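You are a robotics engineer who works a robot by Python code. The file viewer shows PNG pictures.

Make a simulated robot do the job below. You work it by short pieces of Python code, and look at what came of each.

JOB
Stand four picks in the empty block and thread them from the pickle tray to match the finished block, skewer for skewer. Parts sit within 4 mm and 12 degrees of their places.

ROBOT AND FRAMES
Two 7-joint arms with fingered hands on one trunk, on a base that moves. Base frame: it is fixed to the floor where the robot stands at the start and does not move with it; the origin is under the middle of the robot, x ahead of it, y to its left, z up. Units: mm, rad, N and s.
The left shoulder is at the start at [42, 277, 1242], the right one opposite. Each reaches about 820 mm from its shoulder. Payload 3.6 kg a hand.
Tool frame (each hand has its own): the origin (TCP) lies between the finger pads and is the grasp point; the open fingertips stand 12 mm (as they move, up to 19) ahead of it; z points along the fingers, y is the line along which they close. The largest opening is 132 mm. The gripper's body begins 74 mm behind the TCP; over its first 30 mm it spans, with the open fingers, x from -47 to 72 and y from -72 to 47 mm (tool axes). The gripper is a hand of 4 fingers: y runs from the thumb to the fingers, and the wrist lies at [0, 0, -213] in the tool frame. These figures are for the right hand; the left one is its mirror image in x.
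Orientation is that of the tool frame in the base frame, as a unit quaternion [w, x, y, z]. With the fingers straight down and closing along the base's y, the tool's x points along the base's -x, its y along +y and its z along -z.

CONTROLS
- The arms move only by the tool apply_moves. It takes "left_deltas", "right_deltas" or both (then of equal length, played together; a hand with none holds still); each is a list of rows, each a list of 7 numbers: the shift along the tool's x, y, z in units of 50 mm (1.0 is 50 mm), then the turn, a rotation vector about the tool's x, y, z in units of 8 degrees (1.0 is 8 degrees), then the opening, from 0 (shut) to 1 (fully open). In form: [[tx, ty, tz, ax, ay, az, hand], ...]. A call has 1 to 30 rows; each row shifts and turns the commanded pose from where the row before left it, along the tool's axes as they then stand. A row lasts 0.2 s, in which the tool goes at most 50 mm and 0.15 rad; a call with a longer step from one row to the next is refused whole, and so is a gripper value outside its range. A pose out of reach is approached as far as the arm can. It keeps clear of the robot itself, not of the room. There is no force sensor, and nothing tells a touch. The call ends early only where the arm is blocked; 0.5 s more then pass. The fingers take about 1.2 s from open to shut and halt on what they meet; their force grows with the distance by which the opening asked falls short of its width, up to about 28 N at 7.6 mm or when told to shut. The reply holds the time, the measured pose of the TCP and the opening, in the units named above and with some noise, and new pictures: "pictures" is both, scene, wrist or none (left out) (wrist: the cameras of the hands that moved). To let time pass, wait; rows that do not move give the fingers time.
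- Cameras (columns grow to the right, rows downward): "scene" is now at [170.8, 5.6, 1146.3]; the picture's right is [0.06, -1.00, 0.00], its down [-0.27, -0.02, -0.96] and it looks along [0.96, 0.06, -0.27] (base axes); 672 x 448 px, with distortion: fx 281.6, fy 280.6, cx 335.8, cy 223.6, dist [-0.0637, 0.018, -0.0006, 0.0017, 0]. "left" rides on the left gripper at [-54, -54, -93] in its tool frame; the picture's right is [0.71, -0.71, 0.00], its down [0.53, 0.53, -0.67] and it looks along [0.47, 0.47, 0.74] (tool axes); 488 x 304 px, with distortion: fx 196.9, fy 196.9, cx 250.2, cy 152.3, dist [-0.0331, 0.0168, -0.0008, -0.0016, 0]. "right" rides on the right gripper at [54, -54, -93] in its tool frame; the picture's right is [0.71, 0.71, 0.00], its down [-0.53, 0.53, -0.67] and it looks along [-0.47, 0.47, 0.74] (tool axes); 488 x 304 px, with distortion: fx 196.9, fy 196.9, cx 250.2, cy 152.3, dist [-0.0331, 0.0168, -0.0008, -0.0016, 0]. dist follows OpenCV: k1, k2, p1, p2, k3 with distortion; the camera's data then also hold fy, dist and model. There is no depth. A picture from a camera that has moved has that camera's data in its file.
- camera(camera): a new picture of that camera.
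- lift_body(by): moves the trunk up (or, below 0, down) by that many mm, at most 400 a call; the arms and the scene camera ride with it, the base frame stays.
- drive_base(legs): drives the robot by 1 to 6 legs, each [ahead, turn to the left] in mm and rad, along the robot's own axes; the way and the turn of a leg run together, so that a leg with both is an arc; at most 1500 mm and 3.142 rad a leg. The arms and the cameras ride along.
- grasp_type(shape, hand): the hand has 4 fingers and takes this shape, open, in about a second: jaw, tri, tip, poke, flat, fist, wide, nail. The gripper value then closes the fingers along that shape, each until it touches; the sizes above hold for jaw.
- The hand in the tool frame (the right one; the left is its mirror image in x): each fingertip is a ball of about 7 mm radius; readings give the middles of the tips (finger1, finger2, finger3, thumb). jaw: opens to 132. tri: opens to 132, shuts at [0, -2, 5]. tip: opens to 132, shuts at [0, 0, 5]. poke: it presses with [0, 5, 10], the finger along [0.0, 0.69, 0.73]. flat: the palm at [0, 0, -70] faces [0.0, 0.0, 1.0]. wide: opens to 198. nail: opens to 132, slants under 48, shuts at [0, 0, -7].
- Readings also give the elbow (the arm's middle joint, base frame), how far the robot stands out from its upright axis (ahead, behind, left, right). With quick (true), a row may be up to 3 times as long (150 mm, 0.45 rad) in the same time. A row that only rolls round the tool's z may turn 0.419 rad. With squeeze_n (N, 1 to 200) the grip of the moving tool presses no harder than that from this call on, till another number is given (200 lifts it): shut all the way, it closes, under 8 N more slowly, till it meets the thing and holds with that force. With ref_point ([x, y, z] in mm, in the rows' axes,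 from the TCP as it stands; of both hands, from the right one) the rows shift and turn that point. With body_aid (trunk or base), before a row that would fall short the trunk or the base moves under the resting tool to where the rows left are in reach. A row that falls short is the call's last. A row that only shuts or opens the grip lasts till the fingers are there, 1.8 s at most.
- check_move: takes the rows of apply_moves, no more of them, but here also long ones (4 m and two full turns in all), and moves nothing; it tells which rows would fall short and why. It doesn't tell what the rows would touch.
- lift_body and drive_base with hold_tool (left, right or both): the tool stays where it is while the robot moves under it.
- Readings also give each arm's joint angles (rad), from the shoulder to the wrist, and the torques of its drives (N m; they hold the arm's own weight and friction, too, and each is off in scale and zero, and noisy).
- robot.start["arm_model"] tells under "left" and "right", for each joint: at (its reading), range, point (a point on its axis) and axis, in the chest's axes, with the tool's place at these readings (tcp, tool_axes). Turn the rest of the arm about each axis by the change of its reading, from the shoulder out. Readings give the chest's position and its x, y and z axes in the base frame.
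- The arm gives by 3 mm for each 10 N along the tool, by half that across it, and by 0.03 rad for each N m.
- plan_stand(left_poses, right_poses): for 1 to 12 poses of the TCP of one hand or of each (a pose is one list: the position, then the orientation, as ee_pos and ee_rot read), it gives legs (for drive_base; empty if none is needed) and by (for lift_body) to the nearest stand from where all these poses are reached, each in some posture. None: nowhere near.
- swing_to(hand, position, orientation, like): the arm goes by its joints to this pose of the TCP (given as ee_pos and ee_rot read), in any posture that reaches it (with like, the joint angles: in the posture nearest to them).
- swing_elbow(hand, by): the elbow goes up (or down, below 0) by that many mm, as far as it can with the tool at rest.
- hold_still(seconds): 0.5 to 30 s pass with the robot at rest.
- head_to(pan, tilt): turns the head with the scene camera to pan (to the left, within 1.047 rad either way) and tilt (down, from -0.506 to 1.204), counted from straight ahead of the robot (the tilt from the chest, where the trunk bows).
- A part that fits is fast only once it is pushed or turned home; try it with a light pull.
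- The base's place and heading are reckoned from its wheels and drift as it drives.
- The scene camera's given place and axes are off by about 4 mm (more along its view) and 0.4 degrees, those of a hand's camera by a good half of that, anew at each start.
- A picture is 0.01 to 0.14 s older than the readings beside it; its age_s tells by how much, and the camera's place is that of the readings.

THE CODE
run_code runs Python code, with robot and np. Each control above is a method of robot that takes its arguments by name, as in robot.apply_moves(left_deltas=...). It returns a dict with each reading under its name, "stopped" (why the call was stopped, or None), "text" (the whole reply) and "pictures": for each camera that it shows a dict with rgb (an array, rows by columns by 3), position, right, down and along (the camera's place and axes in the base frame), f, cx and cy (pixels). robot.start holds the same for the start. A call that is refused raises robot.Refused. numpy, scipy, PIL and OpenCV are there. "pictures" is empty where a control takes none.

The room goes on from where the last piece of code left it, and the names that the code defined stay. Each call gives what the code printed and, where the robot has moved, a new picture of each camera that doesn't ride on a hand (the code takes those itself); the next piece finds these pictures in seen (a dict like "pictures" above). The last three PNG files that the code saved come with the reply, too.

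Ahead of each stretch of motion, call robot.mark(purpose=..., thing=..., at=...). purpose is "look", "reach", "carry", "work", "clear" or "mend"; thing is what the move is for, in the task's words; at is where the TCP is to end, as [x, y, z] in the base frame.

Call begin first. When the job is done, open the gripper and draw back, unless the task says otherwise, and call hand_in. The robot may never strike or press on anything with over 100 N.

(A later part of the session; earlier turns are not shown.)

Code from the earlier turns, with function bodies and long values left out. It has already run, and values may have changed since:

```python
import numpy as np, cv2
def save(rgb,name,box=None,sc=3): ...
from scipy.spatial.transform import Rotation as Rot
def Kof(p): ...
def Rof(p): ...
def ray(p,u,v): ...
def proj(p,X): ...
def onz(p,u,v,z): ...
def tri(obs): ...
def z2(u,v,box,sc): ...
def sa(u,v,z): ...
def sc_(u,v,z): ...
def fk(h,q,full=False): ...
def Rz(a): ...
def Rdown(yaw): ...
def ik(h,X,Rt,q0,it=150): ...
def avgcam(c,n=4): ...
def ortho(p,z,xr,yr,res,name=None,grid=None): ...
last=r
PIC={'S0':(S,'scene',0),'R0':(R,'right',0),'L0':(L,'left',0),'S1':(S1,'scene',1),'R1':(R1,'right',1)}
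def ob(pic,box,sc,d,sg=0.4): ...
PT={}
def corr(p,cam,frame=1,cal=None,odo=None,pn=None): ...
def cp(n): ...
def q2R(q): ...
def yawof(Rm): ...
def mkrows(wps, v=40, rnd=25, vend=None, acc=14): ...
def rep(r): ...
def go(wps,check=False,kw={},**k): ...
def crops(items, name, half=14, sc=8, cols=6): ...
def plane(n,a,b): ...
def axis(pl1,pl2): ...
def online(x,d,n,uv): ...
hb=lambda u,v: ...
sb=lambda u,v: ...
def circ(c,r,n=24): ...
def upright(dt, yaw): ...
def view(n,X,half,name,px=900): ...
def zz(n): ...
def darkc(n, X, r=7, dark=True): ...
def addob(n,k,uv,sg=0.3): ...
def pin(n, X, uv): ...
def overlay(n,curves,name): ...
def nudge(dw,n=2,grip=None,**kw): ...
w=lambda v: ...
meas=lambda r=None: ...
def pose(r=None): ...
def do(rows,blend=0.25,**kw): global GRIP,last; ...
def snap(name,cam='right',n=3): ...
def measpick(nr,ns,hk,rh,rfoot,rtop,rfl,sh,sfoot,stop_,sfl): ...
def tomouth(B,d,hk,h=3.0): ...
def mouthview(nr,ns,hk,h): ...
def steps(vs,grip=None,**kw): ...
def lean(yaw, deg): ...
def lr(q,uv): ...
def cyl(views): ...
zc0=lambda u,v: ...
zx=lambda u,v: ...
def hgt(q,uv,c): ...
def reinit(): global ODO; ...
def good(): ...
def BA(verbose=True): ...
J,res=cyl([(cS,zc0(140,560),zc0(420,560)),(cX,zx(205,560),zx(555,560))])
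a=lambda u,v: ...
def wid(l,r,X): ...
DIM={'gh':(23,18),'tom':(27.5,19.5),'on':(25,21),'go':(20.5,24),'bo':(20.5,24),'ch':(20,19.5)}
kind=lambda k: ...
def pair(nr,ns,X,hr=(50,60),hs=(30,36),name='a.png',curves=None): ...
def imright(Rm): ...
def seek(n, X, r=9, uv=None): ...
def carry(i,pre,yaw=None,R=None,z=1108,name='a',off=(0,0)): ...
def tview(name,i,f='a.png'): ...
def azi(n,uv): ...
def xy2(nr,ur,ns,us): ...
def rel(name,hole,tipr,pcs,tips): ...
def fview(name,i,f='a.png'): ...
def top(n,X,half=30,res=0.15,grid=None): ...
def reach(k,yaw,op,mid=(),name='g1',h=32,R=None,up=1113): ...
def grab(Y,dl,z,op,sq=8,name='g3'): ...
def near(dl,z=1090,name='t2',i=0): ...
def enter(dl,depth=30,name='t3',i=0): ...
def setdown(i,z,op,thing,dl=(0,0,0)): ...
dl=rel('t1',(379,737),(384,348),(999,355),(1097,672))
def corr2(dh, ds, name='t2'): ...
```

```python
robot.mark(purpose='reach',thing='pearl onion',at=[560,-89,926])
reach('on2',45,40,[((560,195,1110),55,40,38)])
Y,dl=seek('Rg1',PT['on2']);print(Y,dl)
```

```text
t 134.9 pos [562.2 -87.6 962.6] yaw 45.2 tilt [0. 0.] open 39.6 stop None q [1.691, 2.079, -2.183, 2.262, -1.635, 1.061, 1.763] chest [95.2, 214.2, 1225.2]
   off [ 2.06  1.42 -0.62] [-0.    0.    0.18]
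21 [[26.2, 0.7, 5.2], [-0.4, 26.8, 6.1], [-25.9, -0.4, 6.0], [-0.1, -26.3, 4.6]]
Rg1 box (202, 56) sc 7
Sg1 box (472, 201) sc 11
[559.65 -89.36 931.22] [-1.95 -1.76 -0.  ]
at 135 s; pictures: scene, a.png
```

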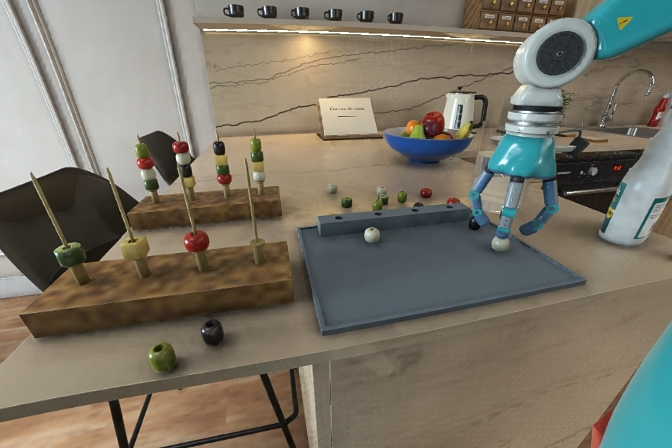

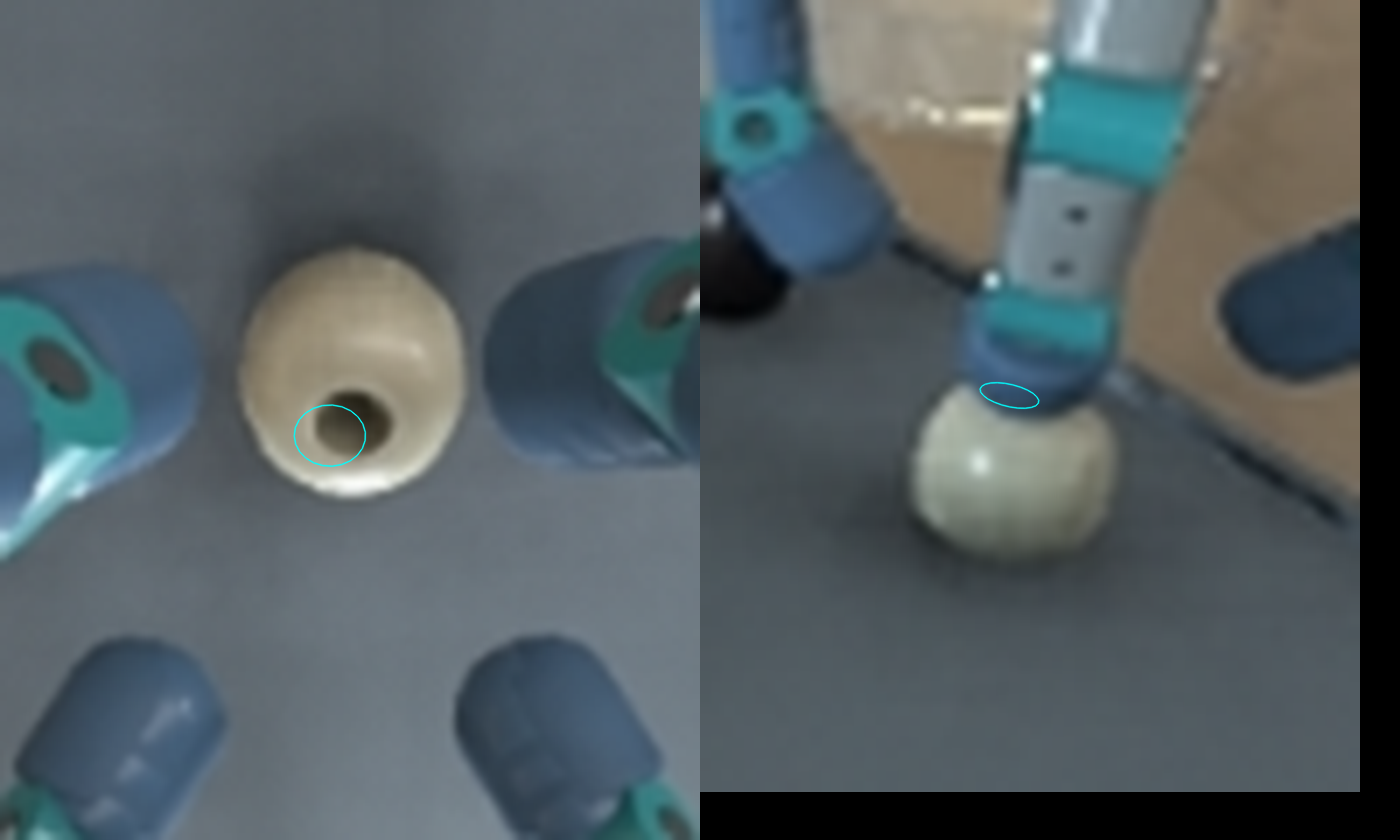

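```python
grab(Y,dl,925.5,36)
```

```text
t 136.3 pos [561.1 -90.4 928.4] yaw 45.3 tilt [0.11 0.04] open 37.3 stop None q [1.614, 1.991, -2.25, 2.227, -1.703, 0.915, 1.812] chest [94.7, 214.3, 1225.3]
   off [ 1.63 -0.51  2.9 ] [ 0.04 -0.11  0.24]
t 137.0 pos [561.9 -91.  928.4] yaw 45.2 tilt [ 0.19 -0.17] open 25.4 stop None q [1.614, 1.991, -2.248, 2.227, -1.705, 0.915, 1.815] chest [94.9, 214.4, 1225.2]
   off [ 2.02 -0.98  2.17] [-0.18 -0.17  0.07]
[[19.2, -0.2, 4.9], [0.0, 18.7, 4.7], [-19.7, -0.3, 4.7], [-0.5, -18.5, 5.3]]
Rg2 box (200, 89) sc 7
Rg3 box (203, 87) sc 7
at 137 s; pictures: scene, a.png
```

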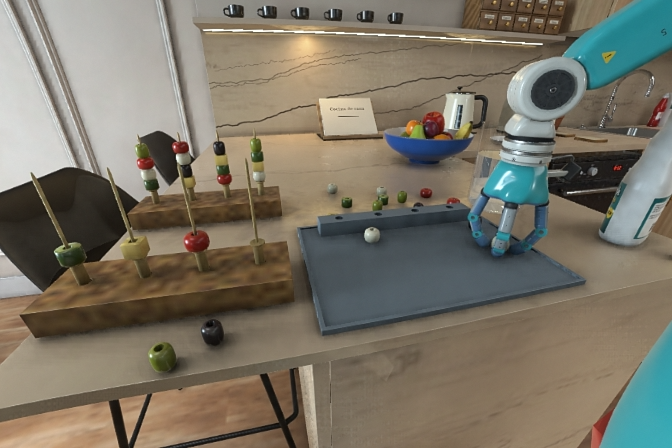

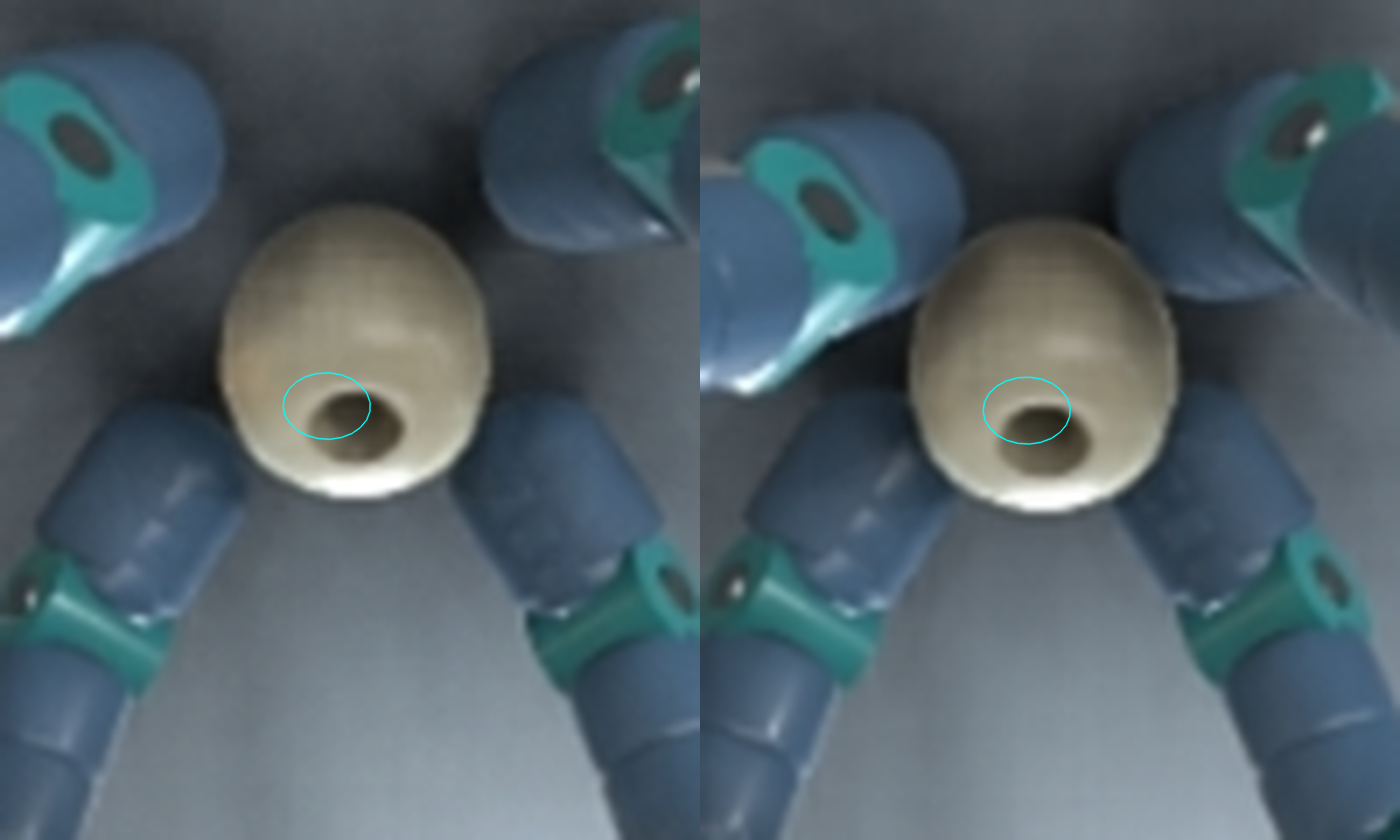

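```python
p0,_=pose()
robot.mark(purpose='carry',thing='pearl onion',at=[556,264,1005])
carry(4,[(p0+[0,0,35],None,None,12),((570,40,1050),48,None,34),((560,160,1120),52,None,34)],name='t1',z=1111)
tview('t1',4)
```

```text
t 140.9 pos [ 559.4  262.9 1112.3] yaw 51.6 tilt [-0.15  0.05] open 19.0 stop None q [1.936, 1.073, -1.714, 1.902, -1.159, 1.319, 2.314] chest [96.8, 214.0, 1223.2]
   off [ 2.47 -0.66  1.3 ] [ 0.05  0.15 -0.41]
[[16.4, -0.2, 5.0], [0.5, 15.8, 4.9], [-15.1, -0.5, 5.0], [0.7, -14.5, 5.5]]
Rt1 box (213, 79) sc 10
St1 box (208, 87) sc 10
at 141 s; pictures: scene, a.png
```

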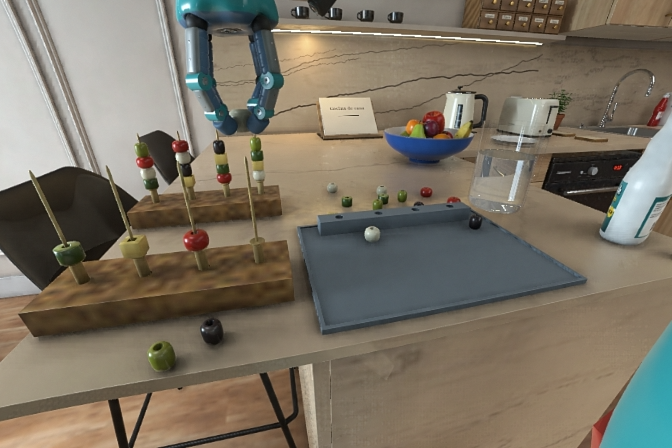

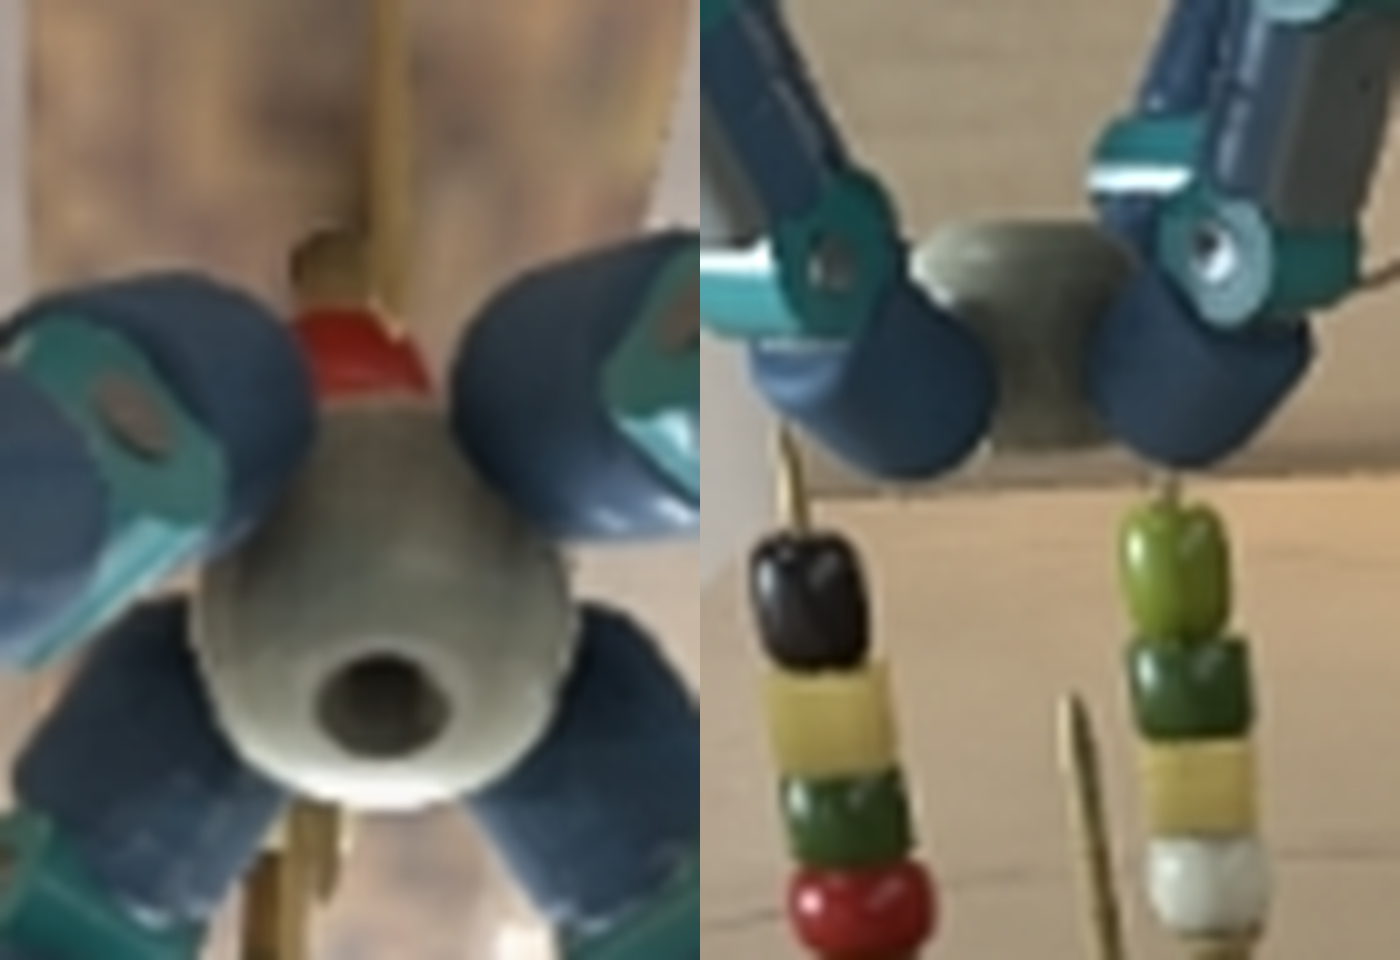

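```python
dl=rel('t1',(384,705),(397,335),(1042,370),(1070,692))
near(dl)
```

```text
piece [557.26 262.58] z(hand top, scene mid) [1113.78 1101.53] tip [555.82 263.89] [1068.62 1069.81] piece-tcp(tool) [ 1.58  1.48 -1.48] shift [-1.44  1.31]
t 142.2 pos [ 557.8  263.7 1089. ] yaw 51.6 tilt [-0.15  0.05] open 19.6 stop None q [1.901, 1.056, -1.73, 1.922, -1.201, 1.276, 2.34] chest [96.7, 214.1, 1223.2]
   off [ 1.14 -0.86 -1.  ] [ 0.04  0.11 -0.31]
Rt2 box (213, 76) sc 10
St2 box (210, 110) sc 10
at 142 s; pictures: scene, a.png
```

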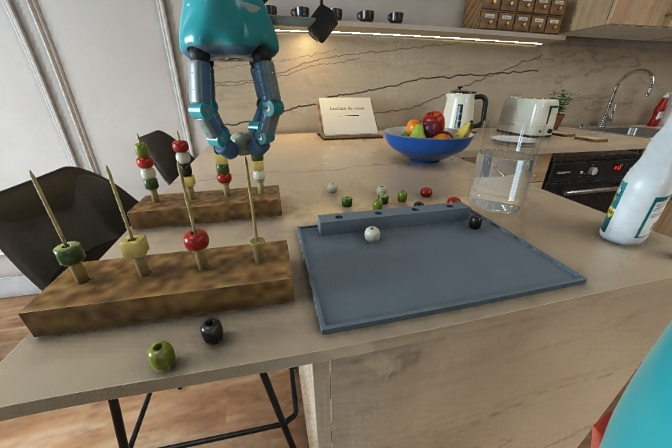

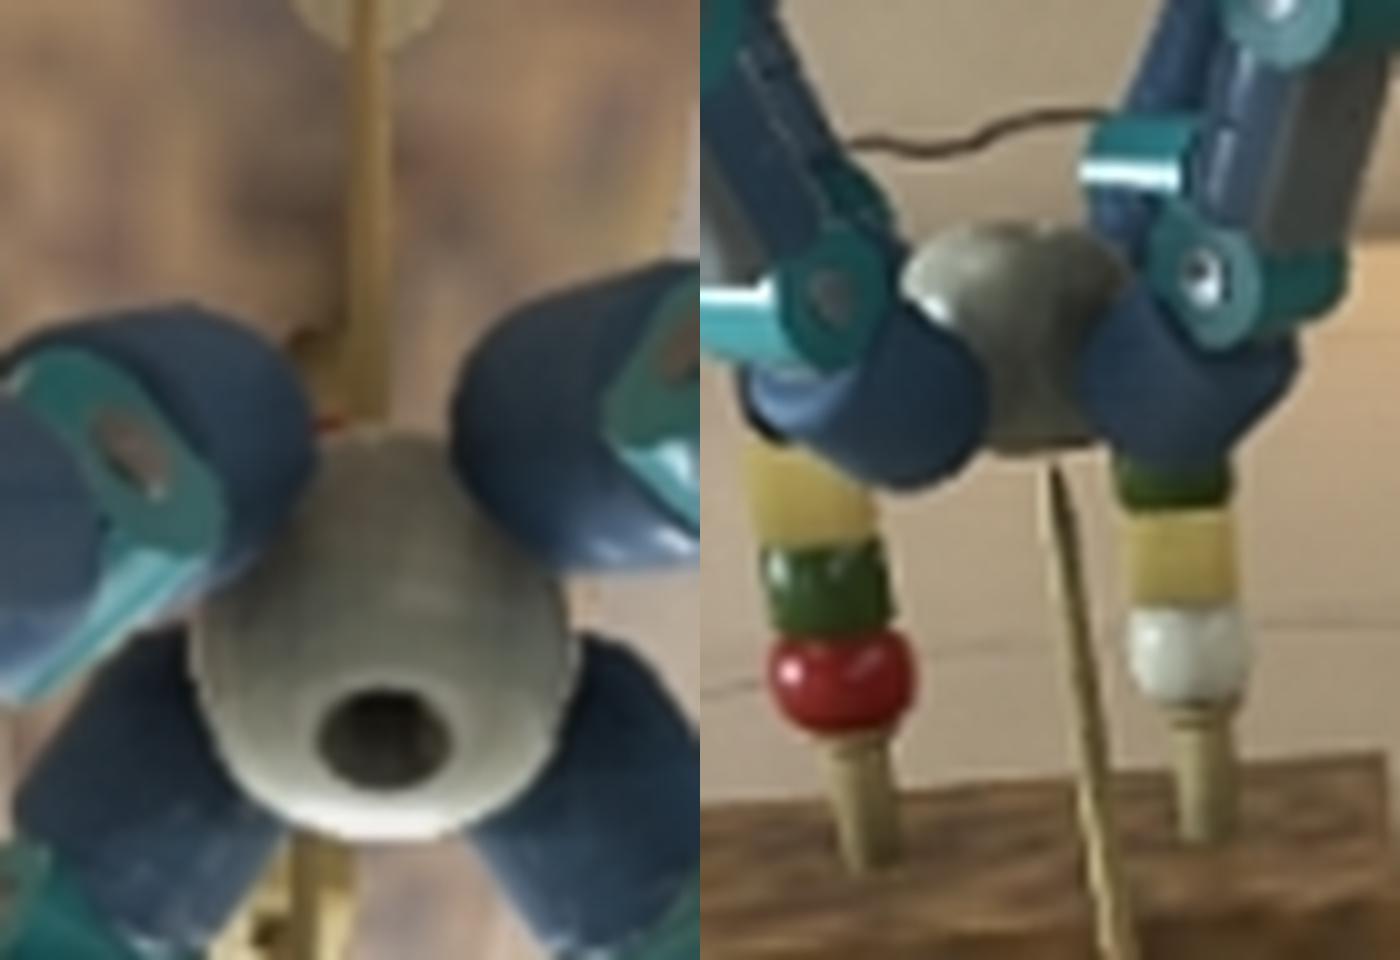

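```python
enter(corr2(-16,6)*0.8)
```

```text
shift [ 1.11 -0.48  0.  ]
t 143.9 pos [ 557.   263.4 1060. ] yaw 51.6 tilt [-0.15  0.05] open 19.7 stop None q [1.852, 1.035, -1.754, 1.934, -1.26, 1.222, 2.365] chest [96.8, 214.1, 1223.2]
   off [-0.84 -0.56  0.25] [ 0.03  0.09 -0.23]
Rt3 box (213, 76) sc 10
St3 box (214, 137) sc 10
at 144 s; pictures: scene, a.png
```

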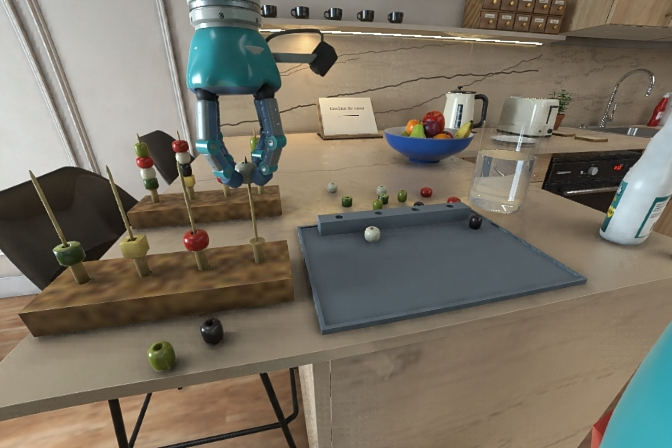

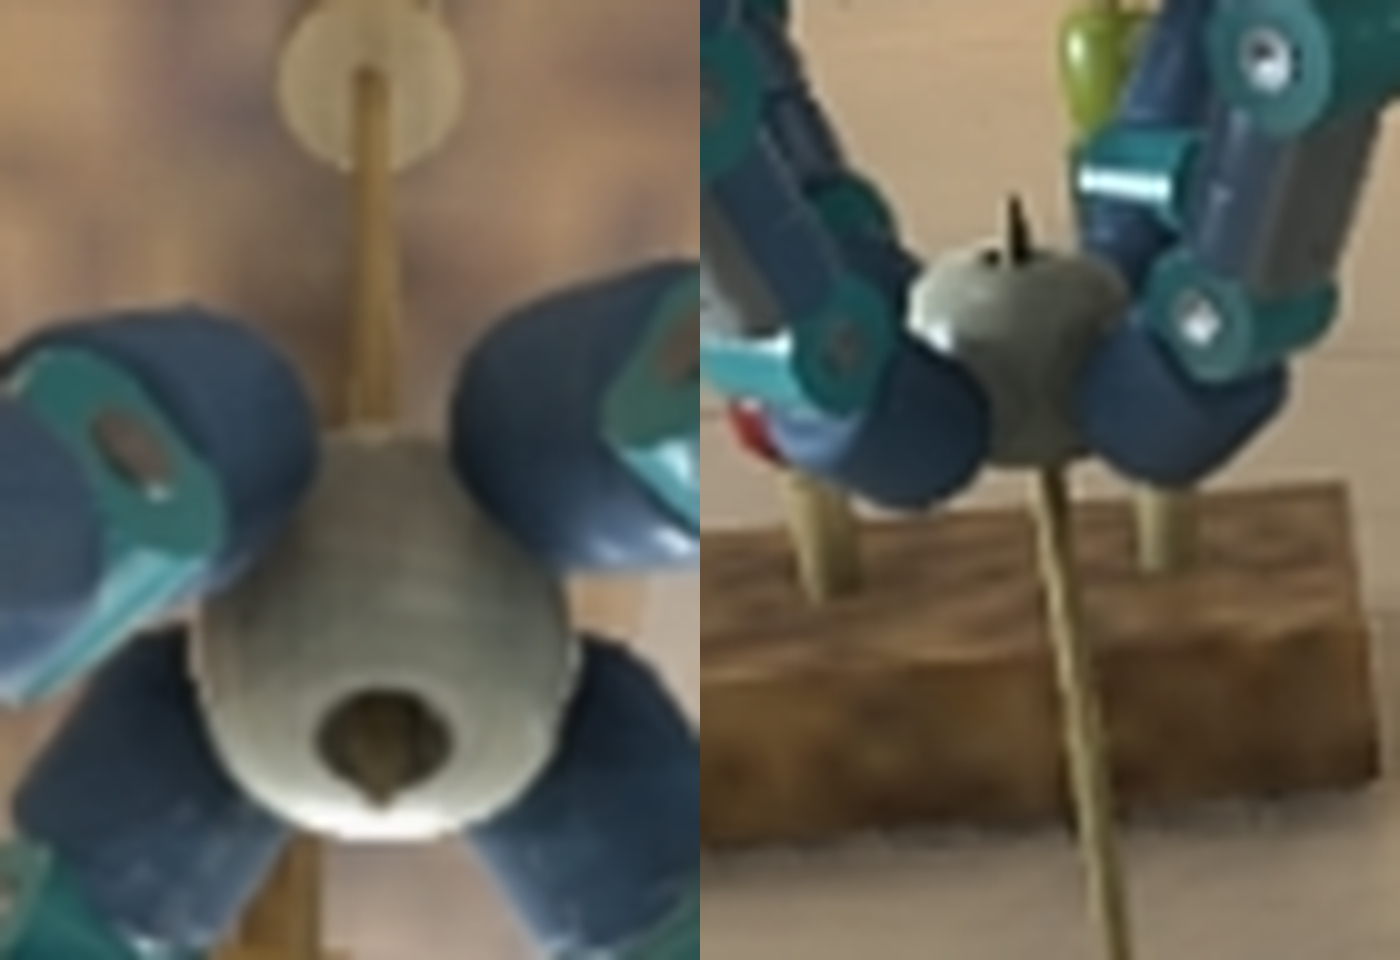

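```python
setdown(4,1005.5,33,'pearl onion')
def handpts(X,Rm,w):
    S_=[]
    for dv in((1,0),(0,1),(-1,0),(0,-1)):
        ch=[(33,-68),(48-0.3*(38.7-w),-29),(19+w/2,-4.6),(6+w/2,5)]
        for a,b in zip(ch[:-1],ch[1:]):
            for t in np.linspace(0,1,7):
                r=a[0]+(b[0]-a[0])*t;S_.append([r*dv[0],r*dv[1],a[1]+(b[1]-a[1])*t,7.6 if a[1]<-5 else 7.2])
    for z,r in((-80,38),(-92,35),(-110,26),(-130,20),(-160,22),(-190,30),(-213,36)):
        for a in np.arange(0,6.28,.4):S_.append([r*np.cos(a),r*np.sin(a),z,10])
    S_.append([61,-61,-101,19]);S_=np.array(S_)
    return X+S_[:,:3]@Rm.T,S_[:,3]
def dbox(Pw,c,h,yaw=0):
    q=np.abs((Pw-c)@Rz(yaw))-h;return np.linalg.norm(np.maximum(q,0),axis=1)+np.minimum(q.max(1),0)
def dcyl(Pw,c,r,zt):
    q=np.c_[np.linalg.norm(Pw[:,:2]-c[:2],axis=1)-r,Pw[:,2]-zt];return np.linalg.norm(np.maximum(q,0),axis=1)+np.minimum(q.max(1),0)
LEFT={'on1','bo1','bo2','go1','go2','go3','bo3','gh2','gh3','on3','on4','tom2','tom3','ch2','ch3'}
def clear(X,Rm,w,k):
    Pw,r=handpts(np.array(X,float),Rm,w)
    o={'rack':dbox(Pw,[675.6,32.8,920],[14.9,139.5,15],0.95),'jug':dcyl(Pw,J,52.5,1079),'block':dbox(Pw,[555,363,920],[45,134,21.5],0.85),
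       'tray':dbox(Pw,[580.5,31.5,900],[120,174.5,10.7],0.95),'rim':dbox(Pw,[698.5,33.5,900],[2,174.5,13.5],0.95),'counter':Pw[:,2]-906.5}
    for j in LEFT-{k}: o[j]=dcyl(Pw,PT[j],DIM[kind(j)][0]/2*(1.3 if kind(j)=='ch' else 1),PT[j][2])
    o={a:round(float((v-r).min()),1) for a,v in o.items()};return dict(sorted(o.items(),key=lambda t:t[1])[:4])
def Rtilt(yaw,deg,az):  # wrist leans by deg towards azimuth az
    return Rot.from_rotvec(np.radians(deg)*np.array([-np.sin(np.radians(az)),np.cos(np.radians(az)),0])).as_matrix()@Rdown(yaw)
def ctr(k): return PT[k]-[0,0,DIM[kind(k)][1]/2]
def tcpfor(k,Rm): return ctr(k)-Rm@[0,0,5.]
for k,w,Rm in (('on1',31,Rdown(46)),('on1',31,Rtilt(46,10,181)),('on1',31,Rtilt(46,14,181)),('bo1',28,Rdown(46)),('bo1',28,Rdown(55)),('bo1',28,Rdown(65)),('bo1',28,Rtilt(55,8,181)),('tom3',35,Rtilt(45,0,90)),('tom3',35,Rtilt(0,12,82)),('tom3',35,Rtilt(-40,12,82)),('tom3',35,Rtilt(140,12,82)),('gh3',32,Rdown(27)),('gh2',32,Rdown(45)),('on4',33,Rdown(70)),('go1',30,Rdown(73)),('bo2',30,Rdown(46))):
    print(k,w,round(yawof(Rm)),clear(tcpfor(k,Rm),Rm,w,k))
```

```text
t 145.6 pos [ 557.9  263.7 1005.2] yaw 51.6 tilt [-0.15  0.05] open 19.6 stop None q [1.778, 0.983, -1.824, 1.93, -1.354, 1.115, 2.4] chest [96.7, 214.6, 1222.8]
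   off [ 0.27 -0.12 -0.3 ] [ 0.02  0.06 -0.17]
t 146.8 pos [ 557.6  264.1 1005.3] yaw 51.6 tilt [-0.15  0.05] open 33.5 stop None q [1.778, 0.981, -1.824, 1.93, -1.354, 1.115, 2.402] chest [96.7, 214.5, 1222.8]
   off [-0.1   0.31 -0.12] [ 0.02  0.05 -0.13]
Rt4 box (195, 74) sc 6
St4 box (193, 124) sc 6
on1 31 46 {'rack': -2.0, 'tray': 3.0, 'counter': 7.2, 'rim': 38.4}
on1 31 46 {'tray': 0.4, 'rack': 1.3, 'counter': 4.6, 'rim': 41.9}
on1 31 47 {'tray': -0.7, 'rack': 2.4, 'counter': 3.5, 'rim': 43.4}
bo1 28 46 {'rack': 0.1, 'tray': 4.5, 'counter': 8.7, 'jug': 26.7}
bo1 28 55 {'rack': 2.0, 'tray': 4.5, 'counter': 8.7, 'jug': 14.6}
bo1 28 65 {'rack': -3.7, 'jug': 3.3, 'tray': 4.5, 'counter': 8.7}
bo1 28 55 {'tray': 2.2, 'rack': 3.1, 'counter': 6.4, 'jug': 28.4}
tom3 35 45 {'jug': -57.9, 'counter': 1.5, 'rim': 6.8, 'rack': 7.7}
tom3 35 0 {'jug': -5.9, 'counter': -3.3, 'rim': 1.3, 'tray': 3.5}
tom3 35 -39 {'counter': -2.6, 'rim': 2.3, 'rack': 4.3, 'tray': 4.5}
tom3 35 141 {'counter': -2.6, 'rim': 2.3, 'rack': 4.3, 'tray': 4.5}
gh3 32 27 {'counter': 0.6, 'go3': 3.6, 'go2': 6.5, 'on4': 13.7}
gh2 32 45 {'counter': 1.3, 'go2': 11.0, 'ch2': 33.8, 'gh3': 40.4}
on4 33 70 {'gh3': -4.7, 'counter': 2.5, 'go3': 17.1, 'go2': 37.2}
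go1 30 73 {'counter': 3.5, 'block': 10.9, 'bo2': 15.0, 'tray': 106.6}
bo2 30 46 {'go1': -1.1, 'block': 0.6, 'counter': 3.4, 'tray': 76.3}
at 147 s; pictures: scene, a.png
```

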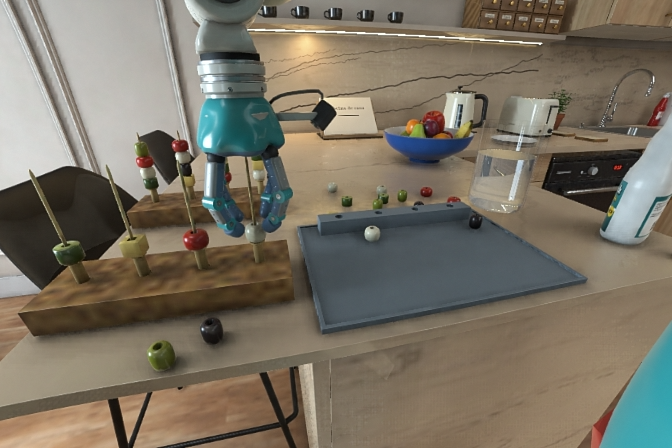

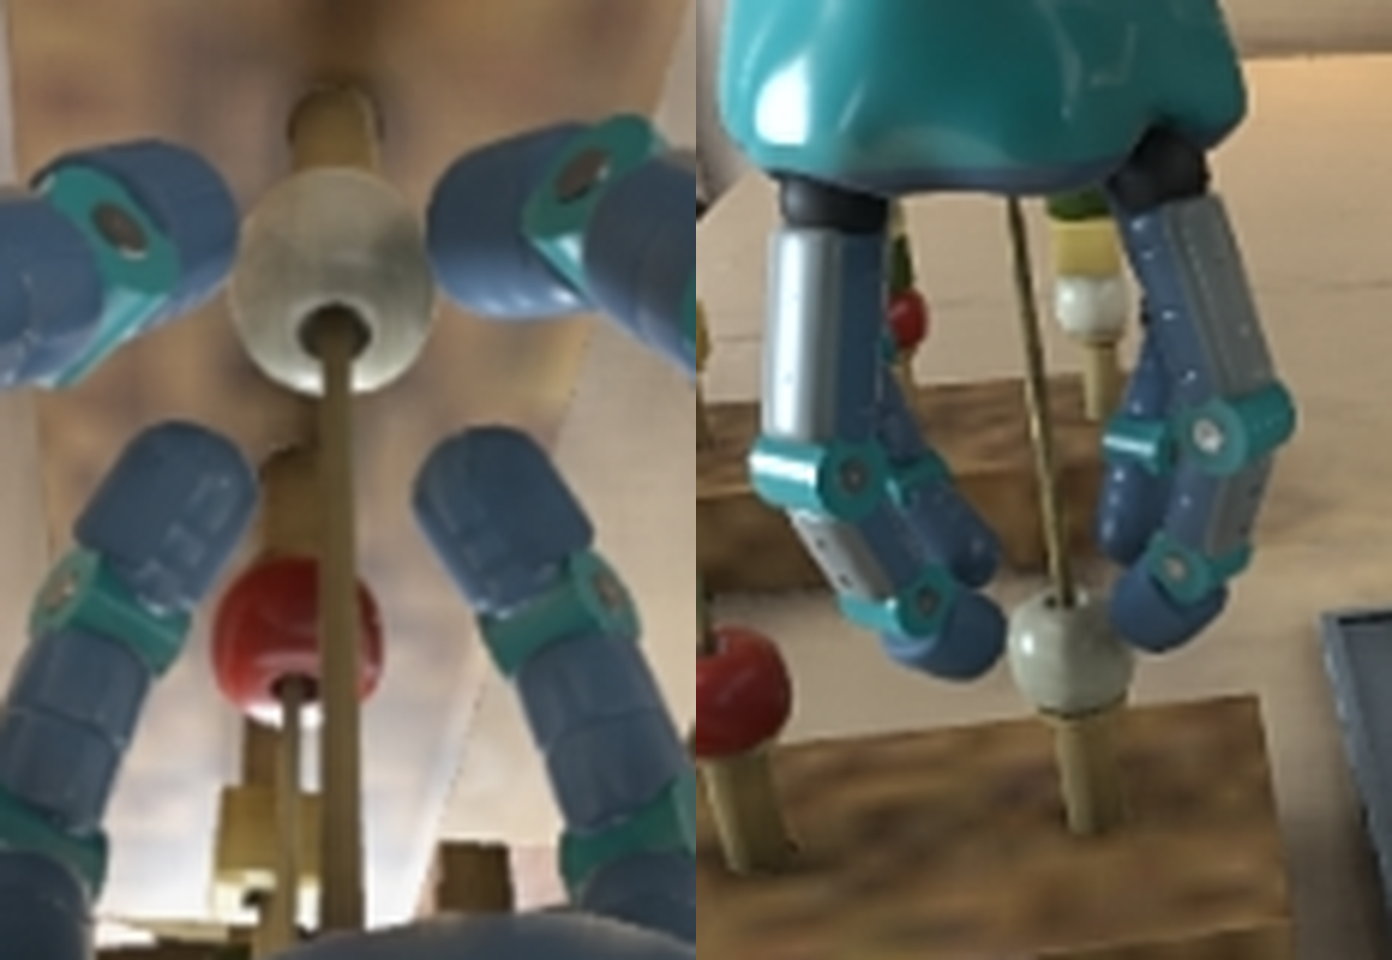

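```python
def reach(k,yaw,op,mid=(),name='g1',h=32,R=None,up=1113):
    X=PT[k];p0,Rm=pose();Rg=Rdown(yaw) if R is None else R
    tg=np.r_[X[:2]-0.6*imright(Rg)[:2]-(Rg@[0,0,5.])[:2],X[2]+h]
    wp=[((p0[0],p0[1],up-25),None,None,24),((p0[0],p0[1],up),None,None,16)]
    wp+=list(mid)+[(tg+[0,0,25],Rg,op,38),(tg,Rg,op,16)]
    rows=mkrows(wp,rnd=24)
    if len(rows)<=30:
        c=robot.check_move(right_deltas=rows)
        if 'every row is in reach' not in c['text']: print(c['text']);return False
    do(rows);snap('R'+name);snap('S'+name,'scene');print(len(rows),last['right_fingertips'])
    pm,Rm=meas();pair('R'+name,'S'+name,X,curves=[circ([*(pm+Rm@[0.4,0.4,5])[:2],X[2]],3.7)]);return True
def seek(n,X,r=9,uv=None):
    uv=darkc(n,X,r) if uv is None else uv
    Y=onz(cp(n),*uv,X[2]);pm,Rm=PIC[n][0]['tcp']
    return Y,(Y-pm-Rm@[0.42,0.42,5])*[1,1,0]
robot.mark(purpose='reach',thing='pearl onion',at=[627,94,927])
reach('on1',46,34,[((580,200,1105),50,34,36)],R=Rtilt(46,10,181))
Y,dl=seek('Rg1',PT['on1']);print(Y,dl)
```

```text
t 150.3 pos [627.1  93.9 964. ] yaw 46.5 tilt [10.02  0.05] open 33.7 stop None q [1.642, 1.457, -1.967, 2.145, -1.761, 1.019, 2.354] chest [95.9, 213.4, 1223.9]
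   off [-0.98 -0.55  0.6 ] [-0.14 -0.08  0.07]
15 [[23.5, -0.1, 5.6], [0.5, 23.0, 4.8], [-23.5, 0.1, 5.6], [-0.5, -24.0, 5.5]]
Rg1 box (208, 54) sc 7
Sg1 box (342, 192) sc 11
[629.93  95.34 931.4 ] [ 2.54  1.45 -0.  ]
at 150 s; pictures: scene, a.png
```

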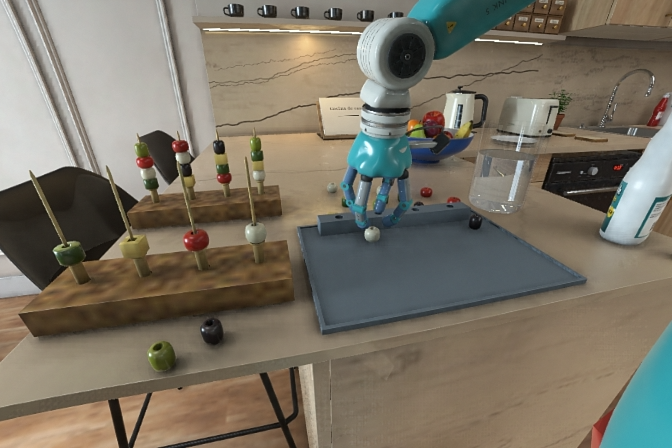

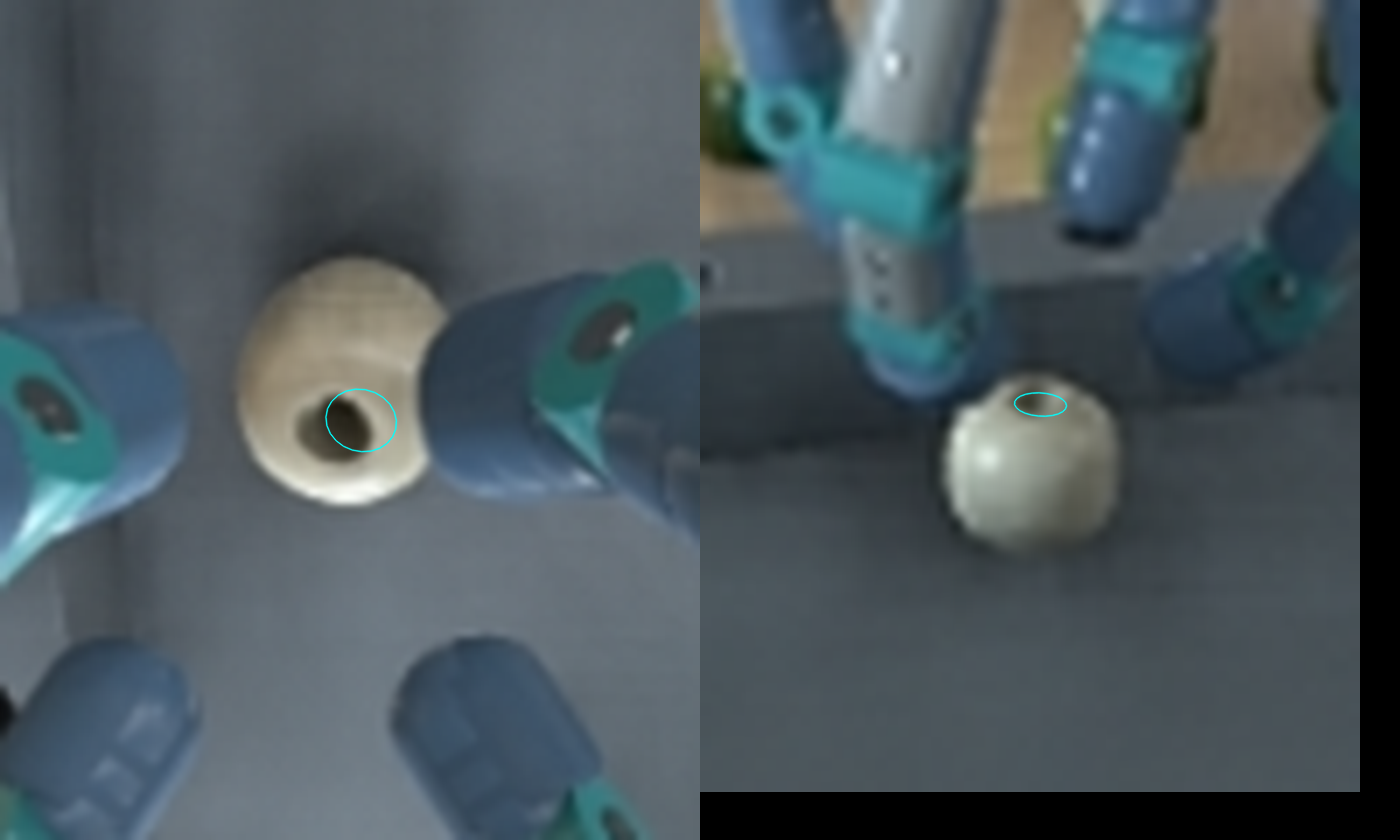

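```python
def hover(Y,dl,z,op,uv=None):
    p0,_=pose();pm=meas()[0];t=p0+np.array(dl)+0.4*(pm-p0)*[1,1,0];t[2]=z
    go([([t[0],t[1],(p0[2]+z)/2],None,op),(t,None,op)],v=8,acc=4)
    snap('Rg1');snap('Sg1','scene');pm,Rm=meas();print(last['right_fingertips'])
    pair('Rg1','Sg1',Y,curves=[circ([*(pm+Rm@[0.4,0.4,5])[:2],Y[2]],3.7)])
    Y,dl=seek('Rg1',Y);print(Y,dl);return Y,dl
Y,dl=hover(Y,dl-[0.3,0.5,0],944,32)
```

```text
t 151.4 pos [629.7  94.4 944.3] yaw 46.5 tilt [9.92 0.  ] open 33.4 stop None q [1.593, 1.426, -1.972, 2.119, -1.805, 0.983, 2.375] chest [95.9, 213.4, 1223.8]
   off [-0.08 -0.7   0.3 ] [-0.15  0.05  0.05]
[[22.9, 0.3, 4.9], [0.5, 23.0, 4.8], [-22.9, 0.4, 5.1], [-0.5, -24.0, 5.5]]
Rg1 box (203, 71) sc 7
Sg1 box (341, 192) sc 11
[629.17  94.9  931.4 ] [-0.82  0.51 -0.  ]
at 151 s; pictures: scene, a.png
```

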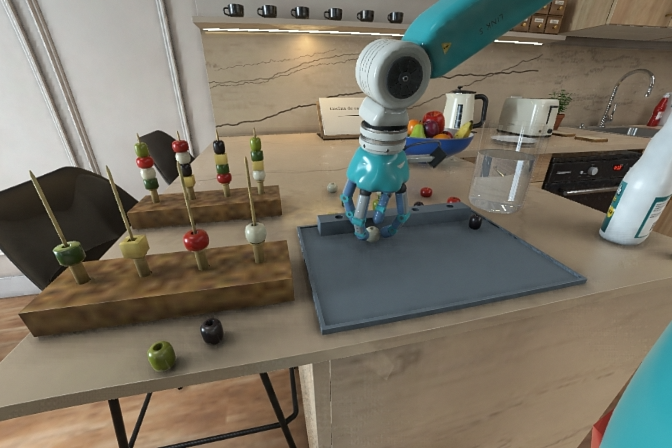

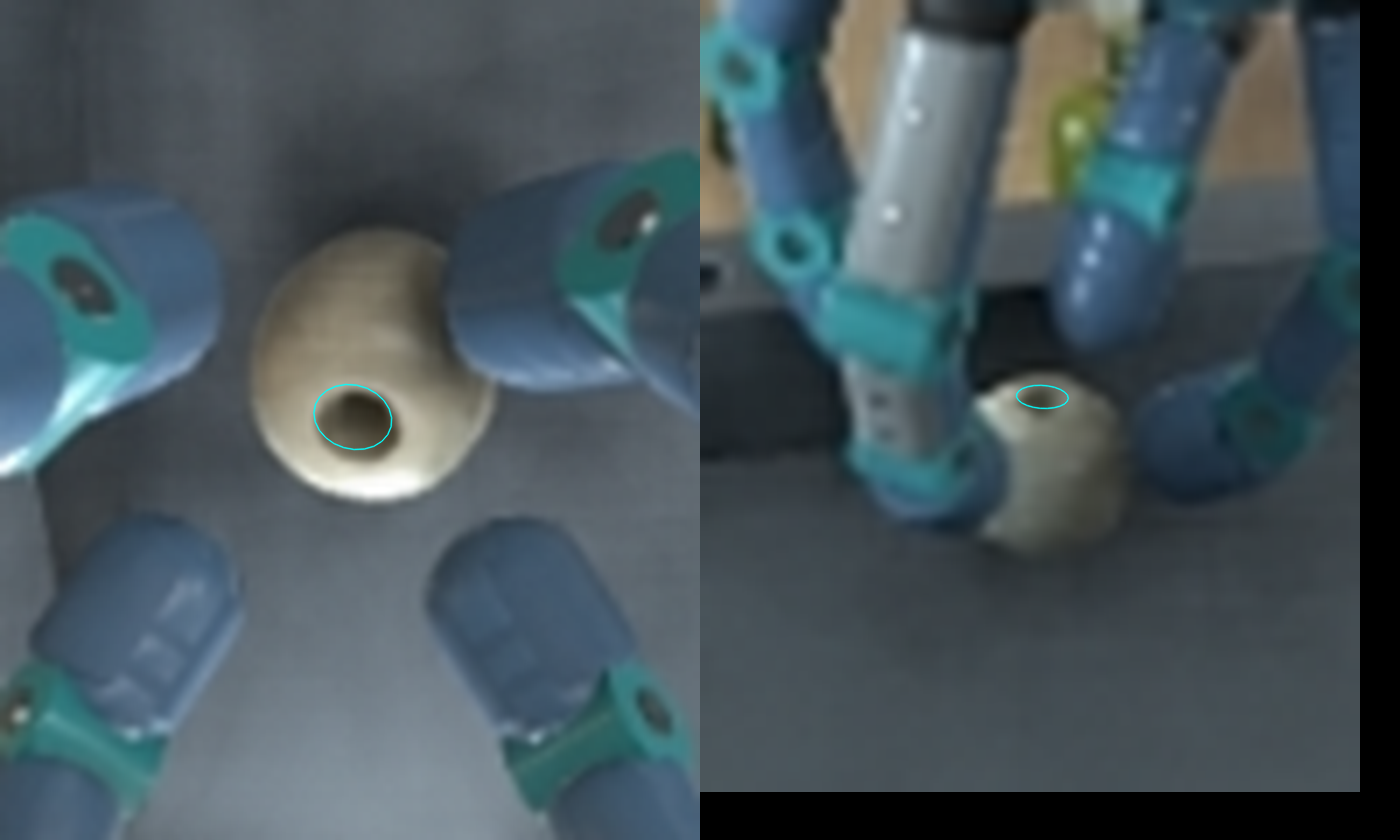

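```python
def grab2(Y,dl,z,sq=8):
    p0,_=pose();t=p0+np.array(dl);t[2]=z
    go([([t[0],t[1],p0[2]-5],None,None),(t,None,None)],v=7,acc=4);snap('Rg2',n=1)
    do([[0,0,0,0,0,0,0.0]],squeeze_n=sq);print(last['right_fingertips'])
    snap('Rg3');pm,Rm=meas();pair('Rg2','Rg3',Y,hs=(50,60),curves=[circ([*(pm+Rm@[0.4,0.4,5])[:2],Y[2]],3.7)])
grab2(Y,dl+[-0.3,0,0],927)
```

```text
t 152.5 pos [629.   95.8 929.7] yaw 46.5 tilt [9.98 0.15] open 33.5 stop None q [1.557, 1.4, -1.972, 2.105, -1.84, 0.96, 2.402] chest [97.4, 213.7, 1223.6]
   off [0.35 0.37 2.7 ] [ 0.04 -0.03  0.05]
t 153.4 pos [628.5  95.8 929.6] yaw 46.5 tilt [9.83 0.21] open 18.2 stop None q [1.557, 1.4, -1.972, 2.105, -1.838, 0.958, 2.402] chest [97.2, 213.7, 1223.4]
   off [-0.24  0.27  1.93] [0.09 0.13 0.04]
[[16.8, -0.1, 5.4], [-0.1, 15.6, 4.8], [-16.6, 0.4, 6.3], [-0.5, -14.8, 6.2]]
Rg2 box (199, 85) sc 7
Rg3 box (198, 85) sc 7
at 153 s; pictures: scene, a.png
```

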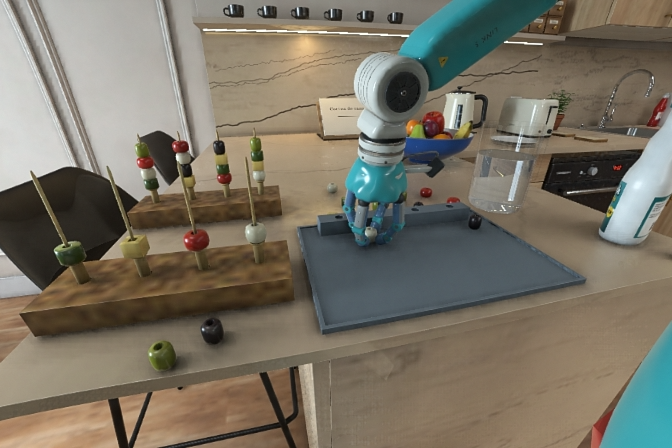

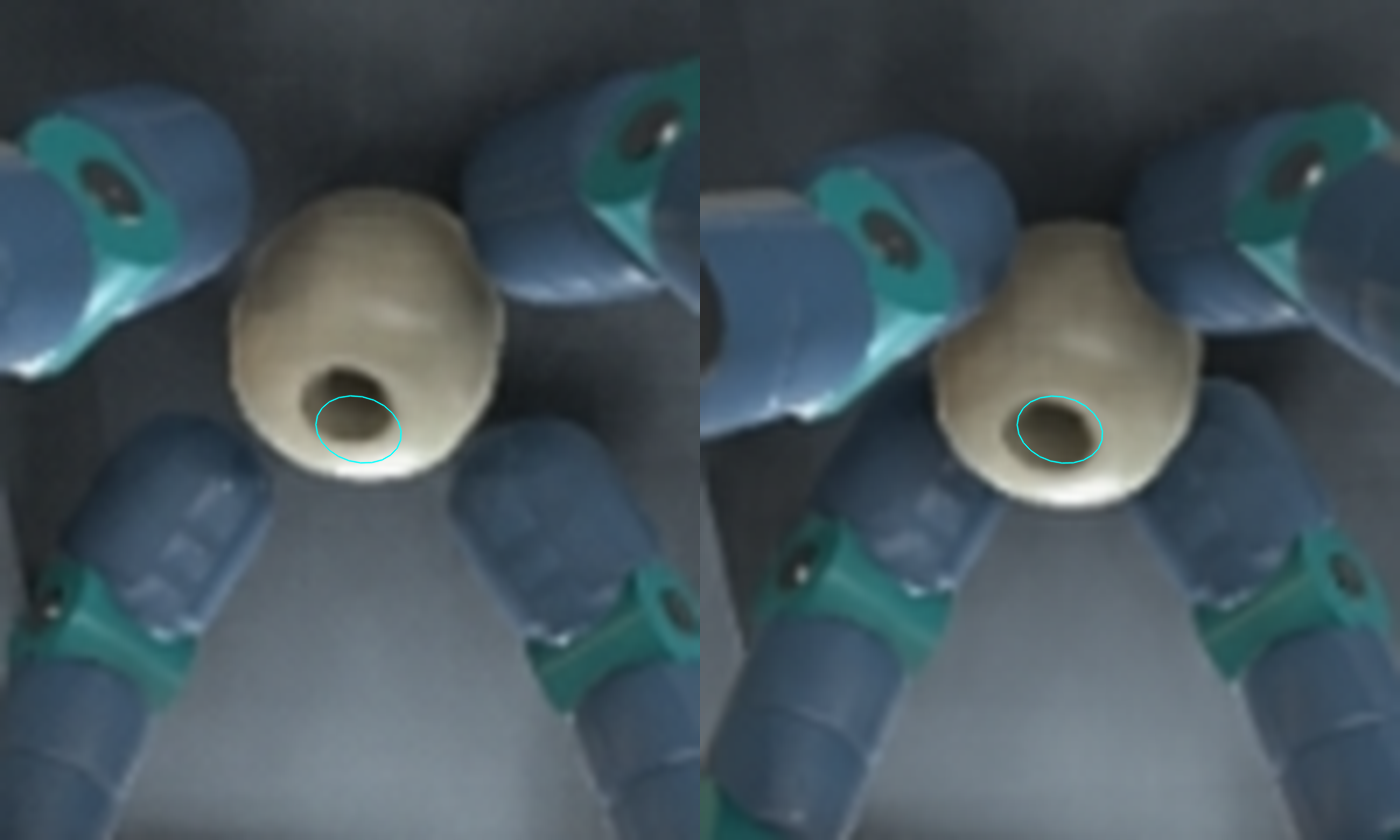

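```python
p0,Rm=pose()
robot.mark(purpose='carry',thing='pearl onion',at=[552,461,1005])
carry(1,[(p0+[-2,0,40],None,None,12),((595,150,1060),Rz(8)@Rm,None,34),((570,205,1122),Rz(16)@Rm,None,32)],R=Rz(34)@Rm,name='t1',z=1112)
tview('t1',1)
```

```text
t 157.8 pos [ 553.6  462.  1110.9] yaw 80.4 tilt [8.14 5.93] open 21.3 stop None q [1.93, 0.489, -1.63, 1.299, -1.269, 1.312, 1.869] chest [97.1, 213.7, 1221.9]
   off [ 0.49  0.55 -1.1 ] [ 0.27  0.02 -0.05]
[[17.1, -0.6, 3.4], [0.5, 16.7, 3.6], [-15.6, -0.6, 4.9], [0.3, -14.9, 4.3]]
Rt1 box (223, 76) sc 10
St1 box (-17, 100) sc 10
at 158 s; pictures: scene, a.png
```

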